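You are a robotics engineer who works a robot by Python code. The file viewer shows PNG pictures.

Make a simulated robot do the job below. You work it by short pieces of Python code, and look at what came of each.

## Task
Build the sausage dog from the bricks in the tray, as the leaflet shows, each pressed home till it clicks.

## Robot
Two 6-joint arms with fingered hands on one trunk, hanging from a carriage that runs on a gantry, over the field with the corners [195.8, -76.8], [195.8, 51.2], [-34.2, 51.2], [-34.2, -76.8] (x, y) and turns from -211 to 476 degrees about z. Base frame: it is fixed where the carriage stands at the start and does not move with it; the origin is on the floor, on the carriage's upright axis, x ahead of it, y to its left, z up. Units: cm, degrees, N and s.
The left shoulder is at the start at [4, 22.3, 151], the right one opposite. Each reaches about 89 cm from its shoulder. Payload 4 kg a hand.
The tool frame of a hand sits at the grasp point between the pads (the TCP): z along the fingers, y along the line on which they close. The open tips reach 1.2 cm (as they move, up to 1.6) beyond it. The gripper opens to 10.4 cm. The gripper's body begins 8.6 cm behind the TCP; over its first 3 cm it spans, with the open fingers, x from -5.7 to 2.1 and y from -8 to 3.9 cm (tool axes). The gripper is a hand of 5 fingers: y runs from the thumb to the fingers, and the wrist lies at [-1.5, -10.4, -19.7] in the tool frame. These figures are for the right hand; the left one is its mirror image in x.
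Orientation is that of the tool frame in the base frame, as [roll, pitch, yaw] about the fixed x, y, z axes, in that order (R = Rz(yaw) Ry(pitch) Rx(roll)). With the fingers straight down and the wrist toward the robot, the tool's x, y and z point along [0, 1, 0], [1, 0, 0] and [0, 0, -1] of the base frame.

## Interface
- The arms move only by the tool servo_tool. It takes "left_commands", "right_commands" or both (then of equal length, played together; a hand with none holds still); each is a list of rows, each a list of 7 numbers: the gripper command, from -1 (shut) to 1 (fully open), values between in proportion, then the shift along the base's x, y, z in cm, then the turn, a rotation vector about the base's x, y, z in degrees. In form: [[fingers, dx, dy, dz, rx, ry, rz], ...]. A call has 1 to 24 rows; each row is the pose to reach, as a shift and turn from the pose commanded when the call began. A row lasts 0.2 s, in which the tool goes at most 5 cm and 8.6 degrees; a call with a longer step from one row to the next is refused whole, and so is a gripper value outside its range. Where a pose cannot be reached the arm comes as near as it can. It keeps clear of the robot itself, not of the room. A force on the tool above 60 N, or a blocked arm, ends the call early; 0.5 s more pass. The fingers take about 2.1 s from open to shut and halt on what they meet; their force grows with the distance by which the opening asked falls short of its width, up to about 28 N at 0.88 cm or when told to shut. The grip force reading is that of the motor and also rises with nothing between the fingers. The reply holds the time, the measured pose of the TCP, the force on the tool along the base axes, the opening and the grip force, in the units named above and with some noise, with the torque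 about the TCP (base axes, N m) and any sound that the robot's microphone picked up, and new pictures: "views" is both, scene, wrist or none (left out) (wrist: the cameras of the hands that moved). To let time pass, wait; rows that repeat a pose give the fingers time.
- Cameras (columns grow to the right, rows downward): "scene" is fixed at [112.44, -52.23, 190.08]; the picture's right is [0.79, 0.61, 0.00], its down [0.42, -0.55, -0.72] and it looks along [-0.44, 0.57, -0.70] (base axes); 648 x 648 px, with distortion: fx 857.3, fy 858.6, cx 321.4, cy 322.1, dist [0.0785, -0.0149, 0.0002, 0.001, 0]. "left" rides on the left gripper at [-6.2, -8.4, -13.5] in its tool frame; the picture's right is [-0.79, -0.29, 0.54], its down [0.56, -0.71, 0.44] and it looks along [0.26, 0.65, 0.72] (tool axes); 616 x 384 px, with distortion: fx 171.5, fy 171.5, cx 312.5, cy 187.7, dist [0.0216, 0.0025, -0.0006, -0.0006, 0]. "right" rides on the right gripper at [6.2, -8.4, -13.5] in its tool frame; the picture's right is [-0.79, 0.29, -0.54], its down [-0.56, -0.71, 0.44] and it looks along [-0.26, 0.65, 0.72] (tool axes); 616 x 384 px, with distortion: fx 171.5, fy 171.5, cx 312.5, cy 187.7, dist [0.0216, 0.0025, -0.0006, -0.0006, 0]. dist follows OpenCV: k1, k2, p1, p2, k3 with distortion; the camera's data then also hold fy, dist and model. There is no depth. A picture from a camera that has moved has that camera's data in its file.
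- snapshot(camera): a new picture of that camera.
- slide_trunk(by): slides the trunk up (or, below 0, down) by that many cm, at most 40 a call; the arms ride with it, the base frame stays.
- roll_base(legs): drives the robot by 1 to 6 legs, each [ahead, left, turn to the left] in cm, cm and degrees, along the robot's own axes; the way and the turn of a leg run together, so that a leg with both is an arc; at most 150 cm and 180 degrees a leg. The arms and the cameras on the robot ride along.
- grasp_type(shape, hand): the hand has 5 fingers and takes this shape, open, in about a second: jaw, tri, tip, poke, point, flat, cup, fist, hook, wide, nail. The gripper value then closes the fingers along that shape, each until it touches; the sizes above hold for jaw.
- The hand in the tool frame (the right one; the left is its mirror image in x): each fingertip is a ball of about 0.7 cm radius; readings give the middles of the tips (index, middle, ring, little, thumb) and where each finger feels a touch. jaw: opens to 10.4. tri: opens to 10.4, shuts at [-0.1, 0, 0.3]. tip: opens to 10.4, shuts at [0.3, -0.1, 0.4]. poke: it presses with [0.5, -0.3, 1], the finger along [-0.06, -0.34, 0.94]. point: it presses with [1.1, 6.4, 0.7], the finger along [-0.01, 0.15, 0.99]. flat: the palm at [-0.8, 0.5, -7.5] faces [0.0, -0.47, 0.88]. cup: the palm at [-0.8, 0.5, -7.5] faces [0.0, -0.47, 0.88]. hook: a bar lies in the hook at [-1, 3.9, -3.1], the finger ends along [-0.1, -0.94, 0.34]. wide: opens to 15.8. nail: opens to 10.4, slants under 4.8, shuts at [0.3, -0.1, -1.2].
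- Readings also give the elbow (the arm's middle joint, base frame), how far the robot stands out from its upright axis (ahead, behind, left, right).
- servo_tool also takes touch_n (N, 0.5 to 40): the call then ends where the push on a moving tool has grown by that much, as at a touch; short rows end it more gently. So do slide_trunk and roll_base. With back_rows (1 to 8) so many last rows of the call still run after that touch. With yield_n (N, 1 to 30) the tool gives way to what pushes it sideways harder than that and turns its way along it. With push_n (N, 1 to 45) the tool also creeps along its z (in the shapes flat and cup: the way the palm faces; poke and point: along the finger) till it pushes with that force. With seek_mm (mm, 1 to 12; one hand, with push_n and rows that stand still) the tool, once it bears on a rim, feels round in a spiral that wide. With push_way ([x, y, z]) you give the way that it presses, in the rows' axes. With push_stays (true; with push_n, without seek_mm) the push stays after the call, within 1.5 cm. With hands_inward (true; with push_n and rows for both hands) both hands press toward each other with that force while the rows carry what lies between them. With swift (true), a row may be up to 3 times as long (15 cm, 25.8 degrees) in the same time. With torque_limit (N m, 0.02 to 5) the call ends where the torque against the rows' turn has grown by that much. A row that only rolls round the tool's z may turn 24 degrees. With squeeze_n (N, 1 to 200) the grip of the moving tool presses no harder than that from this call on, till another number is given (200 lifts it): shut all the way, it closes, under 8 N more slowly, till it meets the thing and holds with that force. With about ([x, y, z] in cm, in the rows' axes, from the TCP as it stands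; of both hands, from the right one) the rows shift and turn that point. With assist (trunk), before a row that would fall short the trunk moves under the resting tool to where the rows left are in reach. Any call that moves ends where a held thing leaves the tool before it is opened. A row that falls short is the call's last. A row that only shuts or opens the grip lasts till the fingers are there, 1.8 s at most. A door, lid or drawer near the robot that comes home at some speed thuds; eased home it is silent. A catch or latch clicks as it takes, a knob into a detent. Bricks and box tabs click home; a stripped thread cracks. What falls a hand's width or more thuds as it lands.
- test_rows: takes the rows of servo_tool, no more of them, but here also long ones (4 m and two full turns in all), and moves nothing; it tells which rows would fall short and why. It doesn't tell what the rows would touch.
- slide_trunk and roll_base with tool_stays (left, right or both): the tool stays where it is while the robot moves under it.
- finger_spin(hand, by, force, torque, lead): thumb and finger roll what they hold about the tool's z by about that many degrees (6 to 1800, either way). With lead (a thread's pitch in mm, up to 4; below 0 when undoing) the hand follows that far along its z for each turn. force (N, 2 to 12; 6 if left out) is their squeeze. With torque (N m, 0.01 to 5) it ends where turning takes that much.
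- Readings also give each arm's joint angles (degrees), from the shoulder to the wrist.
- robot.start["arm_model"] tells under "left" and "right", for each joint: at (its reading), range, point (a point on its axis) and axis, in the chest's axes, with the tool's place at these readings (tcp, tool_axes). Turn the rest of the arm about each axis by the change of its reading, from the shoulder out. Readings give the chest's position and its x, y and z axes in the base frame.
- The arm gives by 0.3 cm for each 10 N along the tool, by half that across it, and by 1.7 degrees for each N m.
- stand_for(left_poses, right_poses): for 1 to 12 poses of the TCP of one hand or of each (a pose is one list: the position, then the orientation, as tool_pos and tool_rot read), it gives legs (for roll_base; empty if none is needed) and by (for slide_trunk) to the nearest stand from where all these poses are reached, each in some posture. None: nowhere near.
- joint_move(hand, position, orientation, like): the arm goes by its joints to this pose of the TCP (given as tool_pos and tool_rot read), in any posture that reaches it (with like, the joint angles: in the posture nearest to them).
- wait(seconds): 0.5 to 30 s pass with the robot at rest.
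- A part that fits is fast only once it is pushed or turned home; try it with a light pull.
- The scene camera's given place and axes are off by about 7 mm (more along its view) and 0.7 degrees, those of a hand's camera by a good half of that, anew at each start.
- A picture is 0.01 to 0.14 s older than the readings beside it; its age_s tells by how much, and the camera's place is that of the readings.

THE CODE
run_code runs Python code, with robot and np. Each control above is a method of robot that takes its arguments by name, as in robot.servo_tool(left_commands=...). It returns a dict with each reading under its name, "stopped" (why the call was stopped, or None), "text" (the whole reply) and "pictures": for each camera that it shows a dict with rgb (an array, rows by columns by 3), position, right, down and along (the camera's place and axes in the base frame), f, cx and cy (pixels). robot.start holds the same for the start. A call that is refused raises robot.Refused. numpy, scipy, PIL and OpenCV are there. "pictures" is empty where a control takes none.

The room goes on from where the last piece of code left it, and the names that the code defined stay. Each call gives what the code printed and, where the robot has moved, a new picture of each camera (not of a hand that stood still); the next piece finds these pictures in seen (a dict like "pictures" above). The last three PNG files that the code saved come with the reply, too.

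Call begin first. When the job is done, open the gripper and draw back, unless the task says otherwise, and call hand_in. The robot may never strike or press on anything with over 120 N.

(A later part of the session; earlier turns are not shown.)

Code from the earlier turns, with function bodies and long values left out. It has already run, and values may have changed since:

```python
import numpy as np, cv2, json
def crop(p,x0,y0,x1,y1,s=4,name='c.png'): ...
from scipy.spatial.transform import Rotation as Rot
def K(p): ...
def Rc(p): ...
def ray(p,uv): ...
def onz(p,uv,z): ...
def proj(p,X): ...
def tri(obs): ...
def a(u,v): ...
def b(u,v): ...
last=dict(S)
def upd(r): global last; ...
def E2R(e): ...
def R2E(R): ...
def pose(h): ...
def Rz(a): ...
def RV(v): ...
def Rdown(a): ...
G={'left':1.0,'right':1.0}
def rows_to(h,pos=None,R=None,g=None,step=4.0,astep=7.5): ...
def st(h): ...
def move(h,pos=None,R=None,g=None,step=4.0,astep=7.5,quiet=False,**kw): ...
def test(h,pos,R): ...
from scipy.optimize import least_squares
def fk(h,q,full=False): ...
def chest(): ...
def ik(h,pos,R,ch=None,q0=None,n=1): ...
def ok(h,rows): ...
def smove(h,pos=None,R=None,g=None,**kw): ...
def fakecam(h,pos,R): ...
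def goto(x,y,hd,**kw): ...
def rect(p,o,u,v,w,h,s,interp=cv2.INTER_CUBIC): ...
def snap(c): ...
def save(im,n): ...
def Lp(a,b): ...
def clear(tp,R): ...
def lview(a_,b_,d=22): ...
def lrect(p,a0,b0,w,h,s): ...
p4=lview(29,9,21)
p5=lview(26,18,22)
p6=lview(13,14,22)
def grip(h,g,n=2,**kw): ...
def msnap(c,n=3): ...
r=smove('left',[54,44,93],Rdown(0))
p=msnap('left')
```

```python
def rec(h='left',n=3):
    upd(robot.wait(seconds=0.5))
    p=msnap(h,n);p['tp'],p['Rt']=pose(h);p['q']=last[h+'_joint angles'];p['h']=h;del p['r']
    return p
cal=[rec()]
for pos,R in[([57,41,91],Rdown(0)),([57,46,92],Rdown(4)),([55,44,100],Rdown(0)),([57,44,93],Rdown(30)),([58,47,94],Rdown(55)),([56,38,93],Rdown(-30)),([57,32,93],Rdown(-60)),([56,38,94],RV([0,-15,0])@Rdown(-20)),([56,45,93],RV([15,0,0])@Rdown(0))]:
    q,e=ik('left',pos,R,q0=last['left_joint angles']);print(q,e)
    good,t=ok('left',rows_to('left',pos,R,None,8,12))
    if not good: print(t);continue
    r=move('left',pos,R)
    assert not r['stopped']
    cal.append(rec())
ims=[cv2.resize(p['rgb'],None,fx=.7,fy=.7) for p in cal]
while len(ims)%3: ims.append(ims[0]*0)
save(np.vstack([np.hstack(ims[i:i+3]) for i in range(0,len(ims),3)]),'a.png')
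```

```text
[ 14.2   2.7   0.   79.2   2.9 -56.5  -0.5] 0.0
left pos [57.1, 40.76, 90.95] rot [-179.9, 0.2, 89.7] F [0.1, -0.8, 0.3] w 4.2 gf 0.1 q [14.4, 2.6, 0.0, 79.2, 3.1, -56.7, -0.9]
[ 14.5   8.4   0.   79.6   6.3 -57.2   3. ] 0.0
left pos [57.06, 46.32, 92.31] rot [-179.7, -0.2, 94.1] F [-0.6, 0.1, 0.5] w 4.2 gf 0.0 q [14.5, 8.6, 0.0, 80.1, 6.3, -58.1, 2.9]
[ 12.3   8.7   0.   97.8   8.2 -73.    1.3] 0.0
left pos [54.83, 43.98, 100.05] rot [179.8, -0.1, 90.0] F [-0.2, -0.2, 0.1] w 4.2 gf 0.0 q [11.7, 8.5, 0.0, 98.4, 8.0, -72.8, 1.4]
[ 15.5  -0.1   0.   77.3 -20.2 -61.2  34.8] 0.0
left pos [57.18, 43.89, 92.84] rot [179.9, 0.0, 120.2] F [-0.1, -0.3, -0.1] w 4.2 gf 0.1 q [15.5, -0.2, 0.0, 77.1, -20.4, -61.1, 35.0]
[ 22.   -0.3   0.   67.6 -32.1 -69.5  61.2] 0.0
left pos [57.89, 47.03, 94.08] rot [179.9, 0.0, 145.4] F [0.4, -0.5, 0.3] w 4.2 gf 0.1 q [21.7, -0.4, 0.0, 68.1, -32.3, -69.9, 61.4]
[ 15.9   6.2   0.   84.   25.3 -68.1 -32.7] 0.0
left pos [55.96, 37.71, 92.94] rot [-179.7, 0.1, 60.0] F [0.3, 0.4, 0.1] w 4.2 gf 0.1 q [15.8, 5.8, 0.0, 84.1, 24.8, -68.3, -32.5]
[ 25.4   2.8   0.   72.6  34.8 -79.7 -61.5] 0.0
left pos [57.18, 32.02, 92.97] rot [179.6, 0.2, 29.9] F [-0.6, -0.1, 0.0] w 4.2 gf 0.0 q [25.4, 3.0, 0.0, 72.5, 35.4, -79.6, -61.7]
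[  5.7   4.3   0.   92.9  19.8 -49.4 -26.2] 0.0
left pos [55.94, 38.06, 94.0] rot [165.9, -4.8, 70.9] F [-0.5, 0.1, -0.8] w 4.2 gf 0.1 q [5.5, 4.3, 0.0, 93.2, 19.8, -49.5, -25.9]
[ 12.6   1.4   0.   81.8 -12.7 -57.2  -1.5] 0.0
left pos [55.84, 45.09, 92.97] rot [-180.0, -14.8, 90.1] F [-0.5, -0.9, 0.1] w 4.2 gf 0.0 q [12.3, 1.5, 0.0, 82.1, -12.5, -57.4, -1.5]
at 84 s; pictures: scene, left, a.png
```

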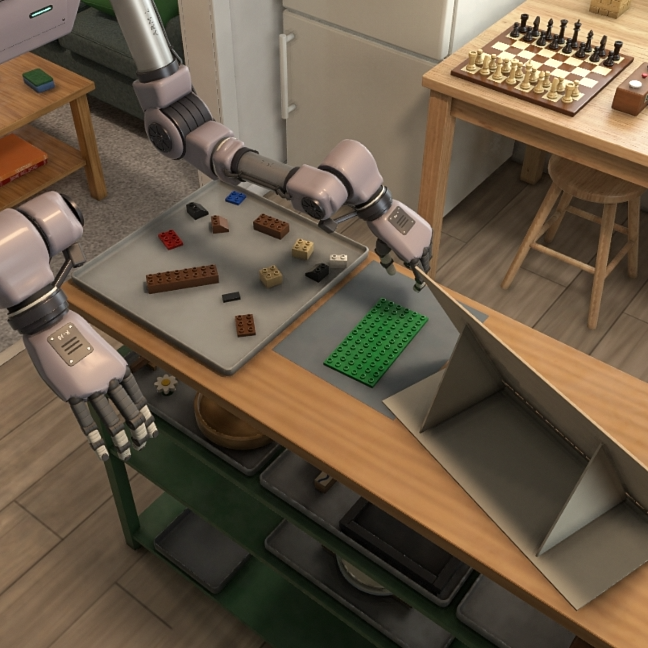

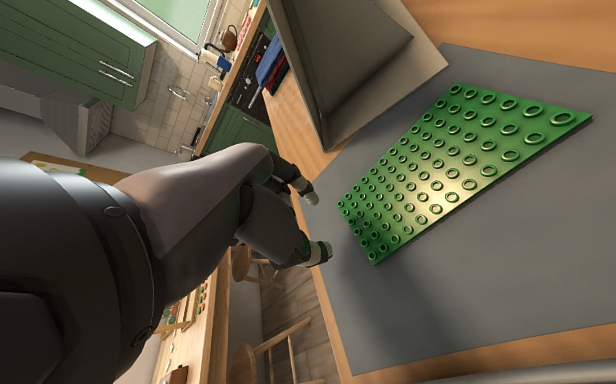

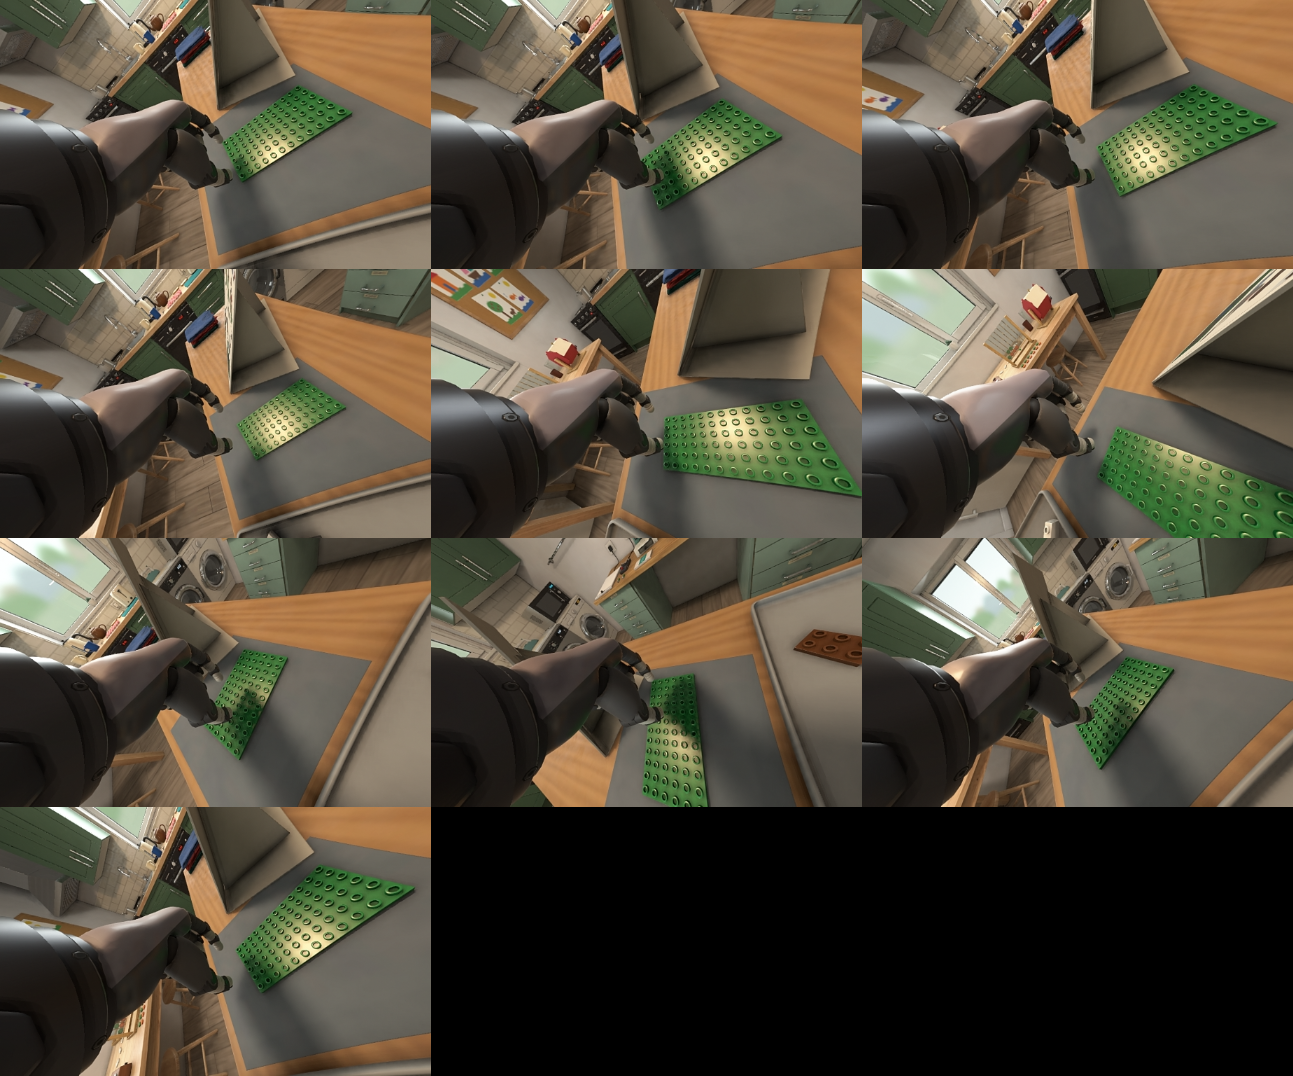

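```python
PL=dict(c=np.array([57.13,35.8,85.2]),a=4.0)
def plrect(p,z=None,s=30,m=1.5):
    R=Rz(PL['a']);u=R@[0,-1,0];v=R@[-1,0,0];c=PL['c'].copy()
    if z is not None:c[2]=z
    o=c-u*(9.6+m)-v*(4.8+m)
    return rect(p,o,u,v,19.2+2*m,9.6+2*m,s),o,u,v
ims=[plrect(cal[i],s=28)[0] for i in(0,2,4,5,6,7)]
save(np.vstack([np.hstack(ims[i:i+2]) for i in range(0,6,2)]),'a.png')
crop(cal[2],480,110,616,210,9,'b.png')
for p in cal: print((p['Rt'].T@(p['position']-p['tp'])).round(2),(Rc(p)@p['Rt'])[2].round(4))
```

```text
[ -6.2   -8.37 -13.52] [0.2586 0.6459 0.7182]
[ -5.98  -8.38 -13.63] [0.257  0.6467 0.7182]
[ -6.33  -8.38 -13.6 ] [0.2555 0.6486 0.717 ]
[ -6.22  -8.34 -13.35] [0.2572 0.6465 0.7182]
[ -6.18  -8.48 -13.57] [0.2565 0.6471 0.7179]
[ -6.18  -8.54 -13.58] [0.2561 0.6463 0.7188]
[ -5.99  -8.42 -13.49] [0.2558 0.6447 0.7204]
[ -6.18  -8.39 -13.49] [0.2573 0.6461 0.7185]
[ -6.27  -8.44 -13.6 ] [0.2553 0.6461 0.7193]
[ -6.29  -8.46 -13.39] [0.2574 0.6455 0.7191]
at 84 s; pictures: a.png, b.png
```

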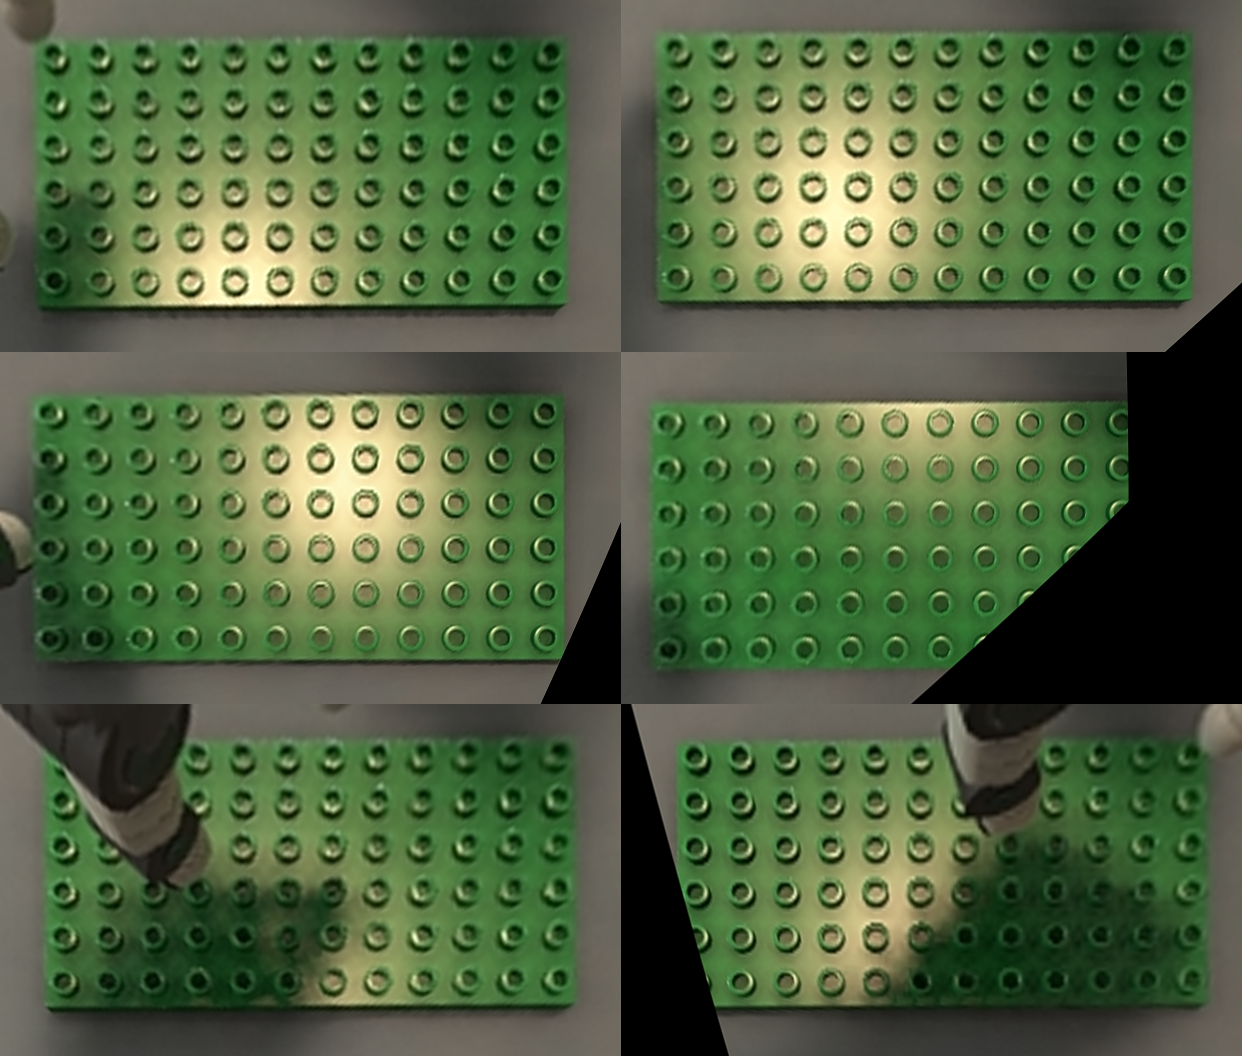

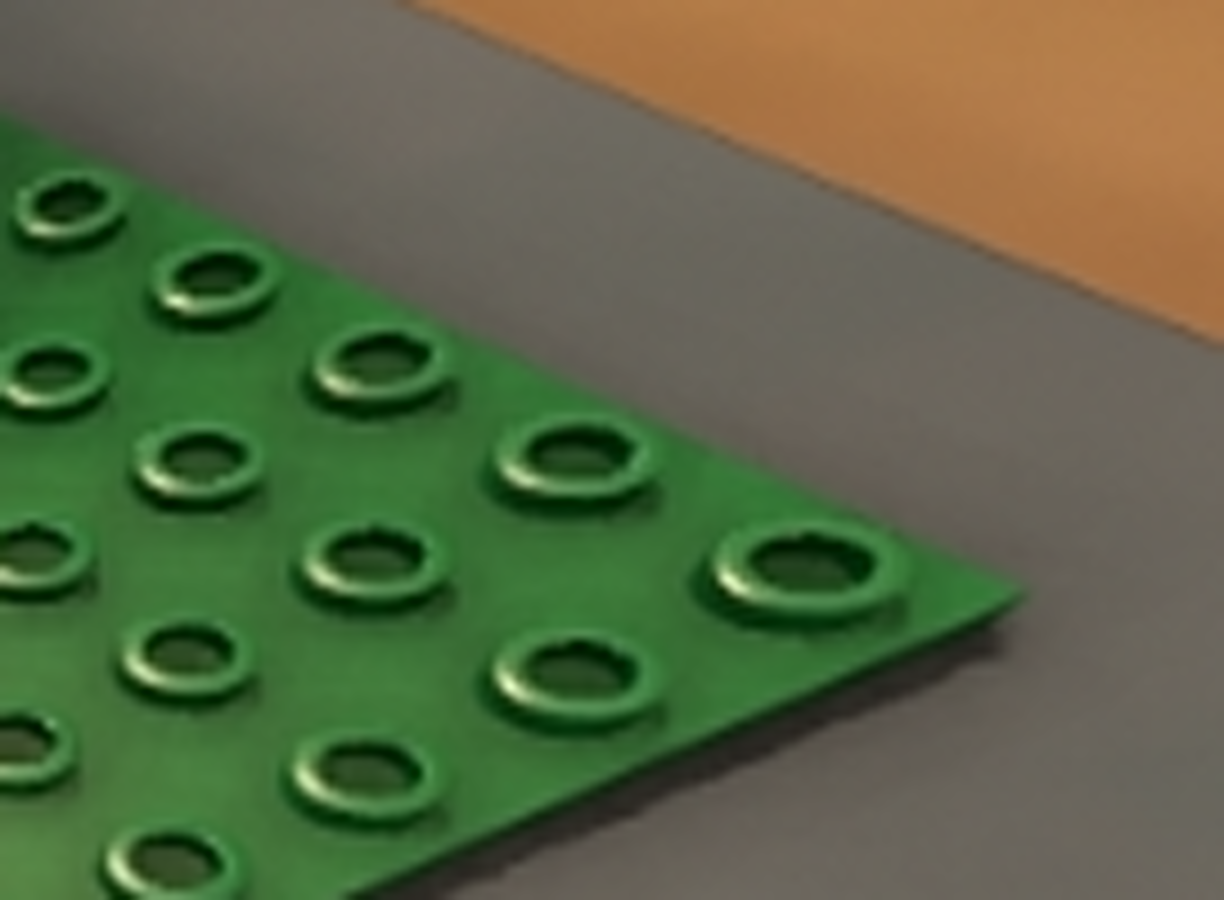

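```python
from scipy import ndimage as ndi
from scipy.signal import fftconvolve
def ringscore(im,s,radii=(0.31,0.47),w=0.05):
    g=np.log(im.astype(float)+12);Jxx=Jyy=Jxy=0
    for c in range(3):
        gx=ndi.gaussian_filter(g[...,c],s*.035,order=(0,1));gy=ndi.gaussian_filter(g[...,c],s*.035,order=(1,0))
        Jxx=Jxx+gx*gx;Jyy=Jyy+gy*gy;Jxy=Jxy+gx*gy
    m=np.sqrt(Jxx+Jyy)+1e-6;m=m*(1+m/np.percentile(m,85))
    n=int(.7*s);y,x=np.mgrid[-n:n+1,-n:n+1]/s;r=np.hypot(x,y)+1e-9
    W=sum(np.exp(-(r-a)**2/2/w**2) for a in radii);W/=W.sum()
    return fftconvolve((Jxx-Jyy)/m,W*(x*x-y*y)/r**2,'same')+fftconvolve(2*Jxy/m,W*2*x*y/r**2,'same')
def peak(sc_,x,y,rad):
    x0,y0=int(round(x)),int(round(y))
    if x0-rad<1 or y0-rad<1 or x0+rad>sc_.shape[1]-2 or y0+rad>sc_.shape[0]-2: return None
    w=sc_[y0-rad:y0+rad+1,x0-rad:x0+rad+1];j,i=np.unravel_index(w.argmax(),w.shape)
    if i in(0,2*rad) or j in(0,2*rad): return None
    dx=.5*(w[j,i-1]-w[j,i+1])/(w[j,i-1]-2*w[j,i]+w[j,i+1]);dy=.5*(w[j-1,i]-w[j+1,i])/(w[j-1,i]-2*w[j,i]+w[j+1,i])
    return x0-rad+i+dx,y0-rad+j+dy,w[j,i]
def platestuds(p,rad=.6,s=36):
    im,o,u,v=plrect(p,s=s);sc_=ringscore(im,s);out=[]
    for i in range(12):
        for j in range(6):
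            k=peak(sc_,(1.5+.8+1.6*i)*s-.5,(1.5+.8+1.6*j)*s-.5,int(rad*s))
            if k is None: continue
            c=im[int(k[1])-18:int(k[1])+19,int(k[0])-18:int(k[0])+19].astype(float)
            if (c.sum(2)==0).any() or (c[...,1]>c[...,2]*1.2).mean()<.9: continue
            X=o+u*(k[0]+.5)/s+v*(k[1]+.5)/s
            out.append([(2.5-j),(5.5-i),*proj(p,X)[0],k[2]])
    return np.array(out)
for p in cal:
    d=platestuds(p);obj=np.c_[d[:,:2]*1.6,np.zeros(len(d))]
    okk,rv,tv,inl=cv2.solvePnPRansac(obj,d[:,2:4].copy(),K(p),p['dist'],reprojectionError=1.0,iterationsCount=300)
    d=d[inl[:,0]];obj=obj[inl[:,0]];p['st']=d
    e=cv2.projectPoints(obj,rv,tv,K(p),p['dist'])[0][:,0]-d[:,2:4]
    Rw=Rc(p).T@cv2.Rodrigues(rv)[0]
    print(len(d),np.sqrt((e**2).mean()).round(2),(p['position']+Rc(p).T@tv[:,0]).round(2),R2E(Rw).round(2))
T0=np.array([-6.2,-8.4,-13.5]);M0=Rot.from_matrix([Rc(p)@p['Rt'] for p in cal]).mean().as_matrix()
def toolfromcam(p):
    Rt=Rot.from_matrix(Rc(p).T@M0).as_matrix();return p['position']-Rt@T0,Rt
def camat(p,tp,Rt,x):
    q=dict(p);q['position']=tp+Rt@(T0+x[:3]);M=RV(x[3:6])@M0@Rt.T;q['right'],q['down'],q['along']=M;return q
for mode in('reading','picture'):
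    def f(x):
        e=[]
        for p in cal:
            tp,Rt=(p['tp'],p['Rt']) if mode=='reading' else toolfromcam(p)
            X=np.c_[p['st'][:,:2]*x[10],np.zeros(len(p['st']))]@Rz(x[9]).T+x[6:9]
            e.append((proj(camat(p,tp,Rt,x),X)-p['st'][:,2:4]))
        f.e=e
        return np.concatenate(e).ravel()
    s_=least_squares(f,np.r_[np.zeros(6),PL['c'],4,1.6],loss='soft_l1');f(s_.x)
    print(mode,s_.x.round(3),np.sqrt((s_.fun**2).mean()),[e.mean(0).round(1).tolist() for e in f.e])
```

```text
67 0.43 [57.32 36.14 85.21] [-0.57 -0.02  4.11]
59 0.28 [57.33 36.16 85.22] [1.49 0.13 4.14]
58 0.28 [57.45 36.08 85.26] [-1.43 -0.89  4.09]
61 0.27 [57.45 36.04 85.16] [-1.36  0.7   4.32]
70 0.31 [57.15 36.23 85.22] [1.31 0.69 4.13]
39 0.22 [56.82 36.28 85.32] [-0.8   2.51  4.14]
49 0.33 [57.53 35.86 85.21] [-1.31  1.89  4.04]
54 0.23 [57.54 35.43 85.14] [-1.63  0.32  4.3 ]
40 0.21 [57.57 35.82 85.29] [0.18 1.13 4.15]
56 0.3 [57.22 36.17 85.21] [1.11 0.48 4.22]
reading [-4.9800e-01 -4.2600e-01 -7.5500e-01  4.6200e-01  4.9000e-02  2.3000e-01
  5.6989e+01  3.5646e+01  8.5560e+01  4.6400e+00  1.6240e+00] 0.6153698091795307 [[-0.1, -0.1], [-1.3, -0.2], [0.6, 0.5], [-0.2, -0.0], [0.0, 0.4], [0.4, -0.4], [-0.1, 0.6], [0.1, -0.4], [0.3, -0.3], [0.1, 0.0]]
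picture [-6.0300e-01 -2.6200e-01 -4.1500e-01  5.6500e-01 -4.3000e-02 -1.9700e-01
  5.6967e+01  3.5609e+01  8.5393e+01  4.3160e+00  1.6110e+00] 0.7580815526774135 [[0.2, -0.3], [0.7, -0.5], [0.0, 1.6], [-0.1, 0.1], [0.2, 0.6], [-0.1, -0.5], [0.3, -0.3], [-0.1, 0.3], [-0.3, 0.5], [-0.9, -1.3]]
at 84 s; pictures: none, as the robot has not moved
```

```python
for i in range(6):
    upd(robot.wait(seconds=0.5));p=snap('left');tp,Rt=toolfromcam(p)
    print(last['left_tool_pos'],last['left_tool_rot'],tp.round(2),R2E(Rt).round(2),last['left_joint angles'],last['chest position'],(fk('left',last['left_joint angles'])[0]@chest()[1].T+chest()[0]).round(2))
for i in range(4):
    r=upd(robot.servo_tool(left_commands=[[G['left'],0,0,0,0,0,0]],views='wrist'));p=r['pictures']['left'];tp,Rt=toolfromcam(p)
    print(last['left_tool_pos'],last['left_tool_rot'],tp.round(2),R2E(Rt).round(2))
```

```text
[55.89, 45.05, 93.0] [-180.0, -14.9, 90.0] [55.81 45.   92.86] [-179.93  -14.95   89.99] [12.3, 1.4, 0.0, 82.1, -12.6, -57.3, -1.5] [0.18, 11.98, 144.47] [55.8  44.93 92.9 ]
[55.89, 45.06, 93.0] [-180.0, -14.9, 90.0] [55.8  45.01 92.86] [-179.93  -14.95   89.99] [12.3, 1.4, 0.0, 82.1, -12.6, -57.3, -1.5] [0.18, 11.98, 144.47] [55.8  44.93 92.9 ]
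[55.89, 45.06, 93.0] [-180.0, -14.9, 90.0] [55.81 45.02 92.87] [-179.93  -14.95   89.99] [12.3, 1.4, 0.0, 82.1, -12.6, -57.3, -1.5] [0.18, 11.98, 144.47] [55.8  44.93 92.9 ]
[55.89, 45.06, 93.0] [-180.0, -14.9, 90.0] [55.81 45.02 92.86] [-179.93  -14.96   89.99] [12.3, 1.4, 0.0, 82.1, -12.6, -57.3, -1.5] [0.18, 11.98, 144.47] [55.8  44.93 92.9 ]
[55.89, 45.06, 93.0] [-180.0, -14.9, 90.0] [55.81 45.01 92.87] [-179.93  -14.95   89.99] [12.3, 1.4, 0.0, 82.1, -12.6, -57.3, -1.5] [0.18, 11.98, 144.47] [55.8  44.93 92.9 ]
[55.89, 45.06, 93.0] [-180.0, -14.9, 90.0] [55.82 45.01 92.87] [-179.93  -14.95   89.99] [12.3, 1.4, 0.0, 82.1, -12.6, -57.3, -1.5] [0.18, 11.98, 144.47] [55.8  44.93 92.9 ]
[55.89, 45.06, 93.0] [-180.0, -14.9, 90.0] [55.81 45.01 92.87] [-179.93  -14.95   89.99]
[55.89, 45.06, 93.0] [-180.0, -14.9, 90.0] [55.81 45.01 92.87] [-179.93  -14.95   89.99]
[55.89, 45.06, 93.0] [-180.0, -14.9, 90.0] [55.82 45.01 92.87] [-179.93  -14.95   89.99]
[55.89, 45.06, 93.0] [-180.0, -14.9, 90.0] [55.81 45.01 92.86] [-179.93  -14.95   89.99]
at 89 s; pictures: scene
```

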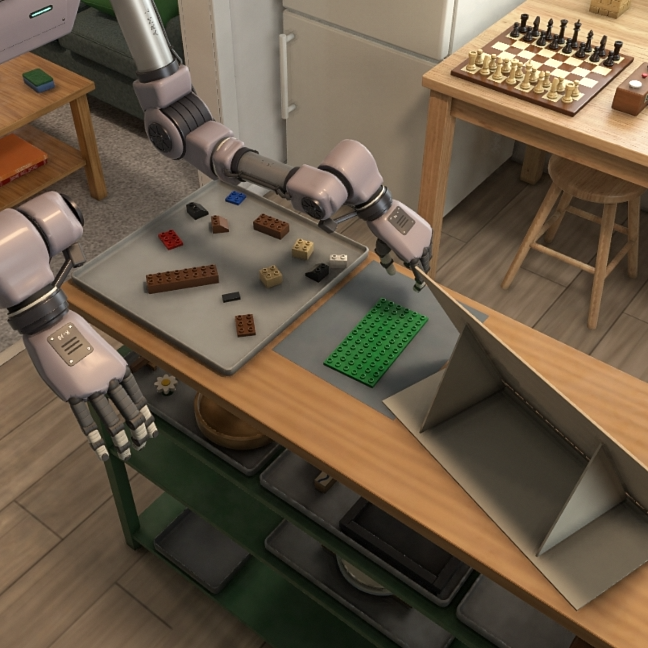

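```python
def avgpose(p):
    t2,R2=toolfromcam(p)
    return (p['tp']+t2)/2,Rot.from_matrix([p['Rt'],R2]).mean().as_matrix()
def addstuds(p):
    d=platestuds(p);obj=np.c_[d[:,:2]*1.6,np.zeros(len(d))]
    okk,rv,tv,inl=cv2.solvePnPRansac(obj,d[:,2:4].copy(),K(p),p['dist'],reprojectionError=1.0,iterationsCount=300)
    p['st']=d[inl[:,0]]
for pos,R in[([57,43,89.5],Rdown(4)),([56,45,90],Rdown(20)),([55,46,97],Rdown(45)),([56,47,91],Rdown(70)),([55,44,95],RV([0,15,0])@Rdown(15)),([57,42,92],RV([-15,0,0])@Rdown(0)),([54,40,90],Rdown(-20)),([55,34,90],Rdown(-45)),([54,30,92],Rdown(-75)),([55,36,98],Rdown(-40)),([57,42,95],Rdown(4))]:
    good,t=ok('left',rows_to('left',pos,R,None,8,12))
    if not good: print(t);continue
    r=move('left',pos,R,quiet=True)
    assert not r['stopped']
    p=rec();addstuds(p);cal.append(p);print(len(p['st']),end=' ')
def calib(views,pitch=None):
    n=len(views);ap=[avgpose(p) for p in views]
    def f(x):
        e=[];pr=[]
        for k,p in enumerate(views):
            d=x[11+6*k:17+6*k];tp=ap[k][0]+d[:3];Rt=RV(d[3:])@ap[k][1]
            X=np.c_[p['st'][:,:2]*(pitch or x[10]),np.zeros(len(p['st']))]@Rz(x[9]).T+x[6:9]
            e.append((proj(camat(p,tp,Rt,x),X)-p['st'][:,2:4])/1.0);pr.append(np.r_[d[:3]/.07,d[3:]/.08])
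        f.e=e
        return np.r_[np.concatenate(e).ravel(),np.concatenate(pr),(x[10]-1.6)/.1,x[:3]/.4,x[3:6]/.4]
    s_=least_squares(f,np.r_[np.zeros(6),PL['c'],4,1.6,np.zeros(6*n)])
    sd=np.sqrt(np.diag(np.linalg.inv(s_.jac.T@s_.jac)))
    print(s_.x[:11].round(3),sd[:11].round(3),s_.x[11:].reshape(-1,6).std(0).round(3),np.sqrt((np.concatenate(f.e)**2).mean()))
    return s_.x
x=calib(cal);x=calib(cal,1.6)
```

```text
47 54 25 15 53 55 37 43 10 39 67 [-0.478 -0.389 -0.566  0.388  0.095  0.1   56.934 35.683 85.67   4.516
  1.606] [0.059 0.06  0.145 0.165 0.142 0.185 0.05  0.048 0.148 0.239 0.008] [0.038 0.031 0.039 0.035 0.01  0.051] 0.3760448188542088
[-0.458 -0.383 -0.534  0.387  0.096  0.095 56.91  35.702 85.71   4.511
  1.6  ] [0.052 0.06  0.138 0.165 0.142 0.185 0.036 0.041 0.137 0.239 0.1  ] [0.039 0.034 0.039 0.035 0.01  0.051] 0.37597900742669577
at 109 s; pictures: scene, left
```

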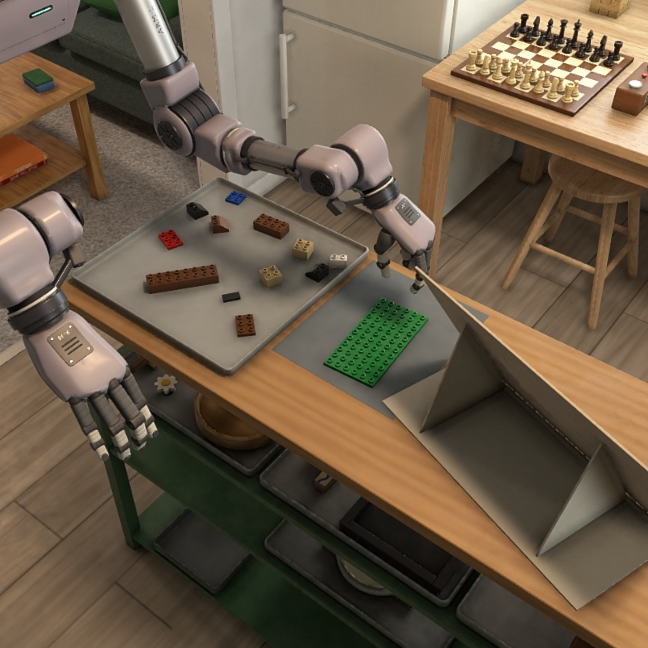

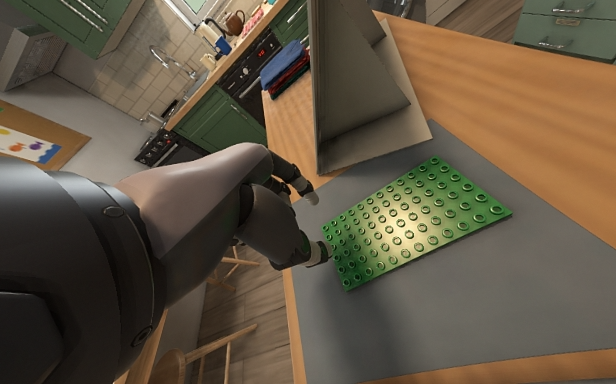

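```python
HE={'left':x[:6].copy()}
PL['c']=x[6:9].copy();PL['a']=x[9]
def cc(p):
    tp,Rt=avgpose(p);q=camat(p,tp,Rt,HE[p['h']]);q['tp'],q['Rt']=tp,Rt;return q
def toolcam(p): return camat(p,np.zeros(3),np.eye(3),HE[p['h']])
p=cal[-1];tc=toolcam(p);s=10;x0,y0=270,160
im=cv2.resize(p['rgb'][y0:y0+120,x0:x0+90],None,fx=s,fy=s,interpolation=cv2.INTER_CUBIC)
for t in(last['left_fingertips'][0],last['left_fingertips'][4]):
    d=np.array(t)-tc['position'];d/=np.linalg.norm(d);u=np.cross(d,[0,0,1]);u/=np.linalg.norm(u);v=np.cross(d,u)
    uv=(proj(tc,[np.array(t)+.7*(np.cos(a)*u+np.sin(a)*v) for a in np.linspace(0,6.283,40)])-[x0,y0]+.5)*s-.5
    cv2.polylines(im,[uv.round().astype(np.int32)],True,(255,0,0),1)
save(im,'a.png')
r=smove('left',[48,44,100],Rdown(0))
r=goto(-25,12,0);st('left')
r=smove('left',[36,44,101],Rdown(0))
tv=[cc(rec())]
r=smove('left',[22,46,101],Rdown(0))
tv.append(cc(rec()))
def top(p,z=85.4,s=26): return rect(p,[44,55,z],[0,-1,0],[-1,0,0],42,42,s)
save(top(tv[0]),'b.png');save(top(tv[1]),'c.png')
```

```text
left pos [47.79, 43.74, 100.0] rot [179.8, -0.2, 90.0] F [-0.7, 0.1, 0.7] w 4.2 gf 0.1 q [-0.2, 10.6, 0.0, 112.6, 8.4, -74.8, 4.2]
[-24.92, 11.54, -0.1] [59.7, 9.4, 38.0, 33.3]
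left pos [22.2, 43.79, 100.04] rot [180.0, -0.2, 90.2] F [-0.6, -0.6, -0.3] w 4.2 gf 0.0 q [-0.1, 10.6, 0.0, 112.4, 8.6, -75.0, 4.2]
left pos [35.97, 44.06, 100.88] rot [-179.8, -0.1, 90.1] F [-0.6, -1.0, -0.2] w 4.2 gf 0.0 q [23.9, 6.8, 0.0, 83.1, 6.9, -70.3, -0.9]
left pos [22.08, 45.9, 101.04] rot [-180.0, 0.4, 89.8] F [-0.5, -0.1, -0.4] w 4.2 gf 0.2 q [-0.5, 16.5, 0.0, 113.4, 14.0, -75.1, 6.5]
at 116 s; pictures: scene, right, left, a.png, b.png, c.png
```

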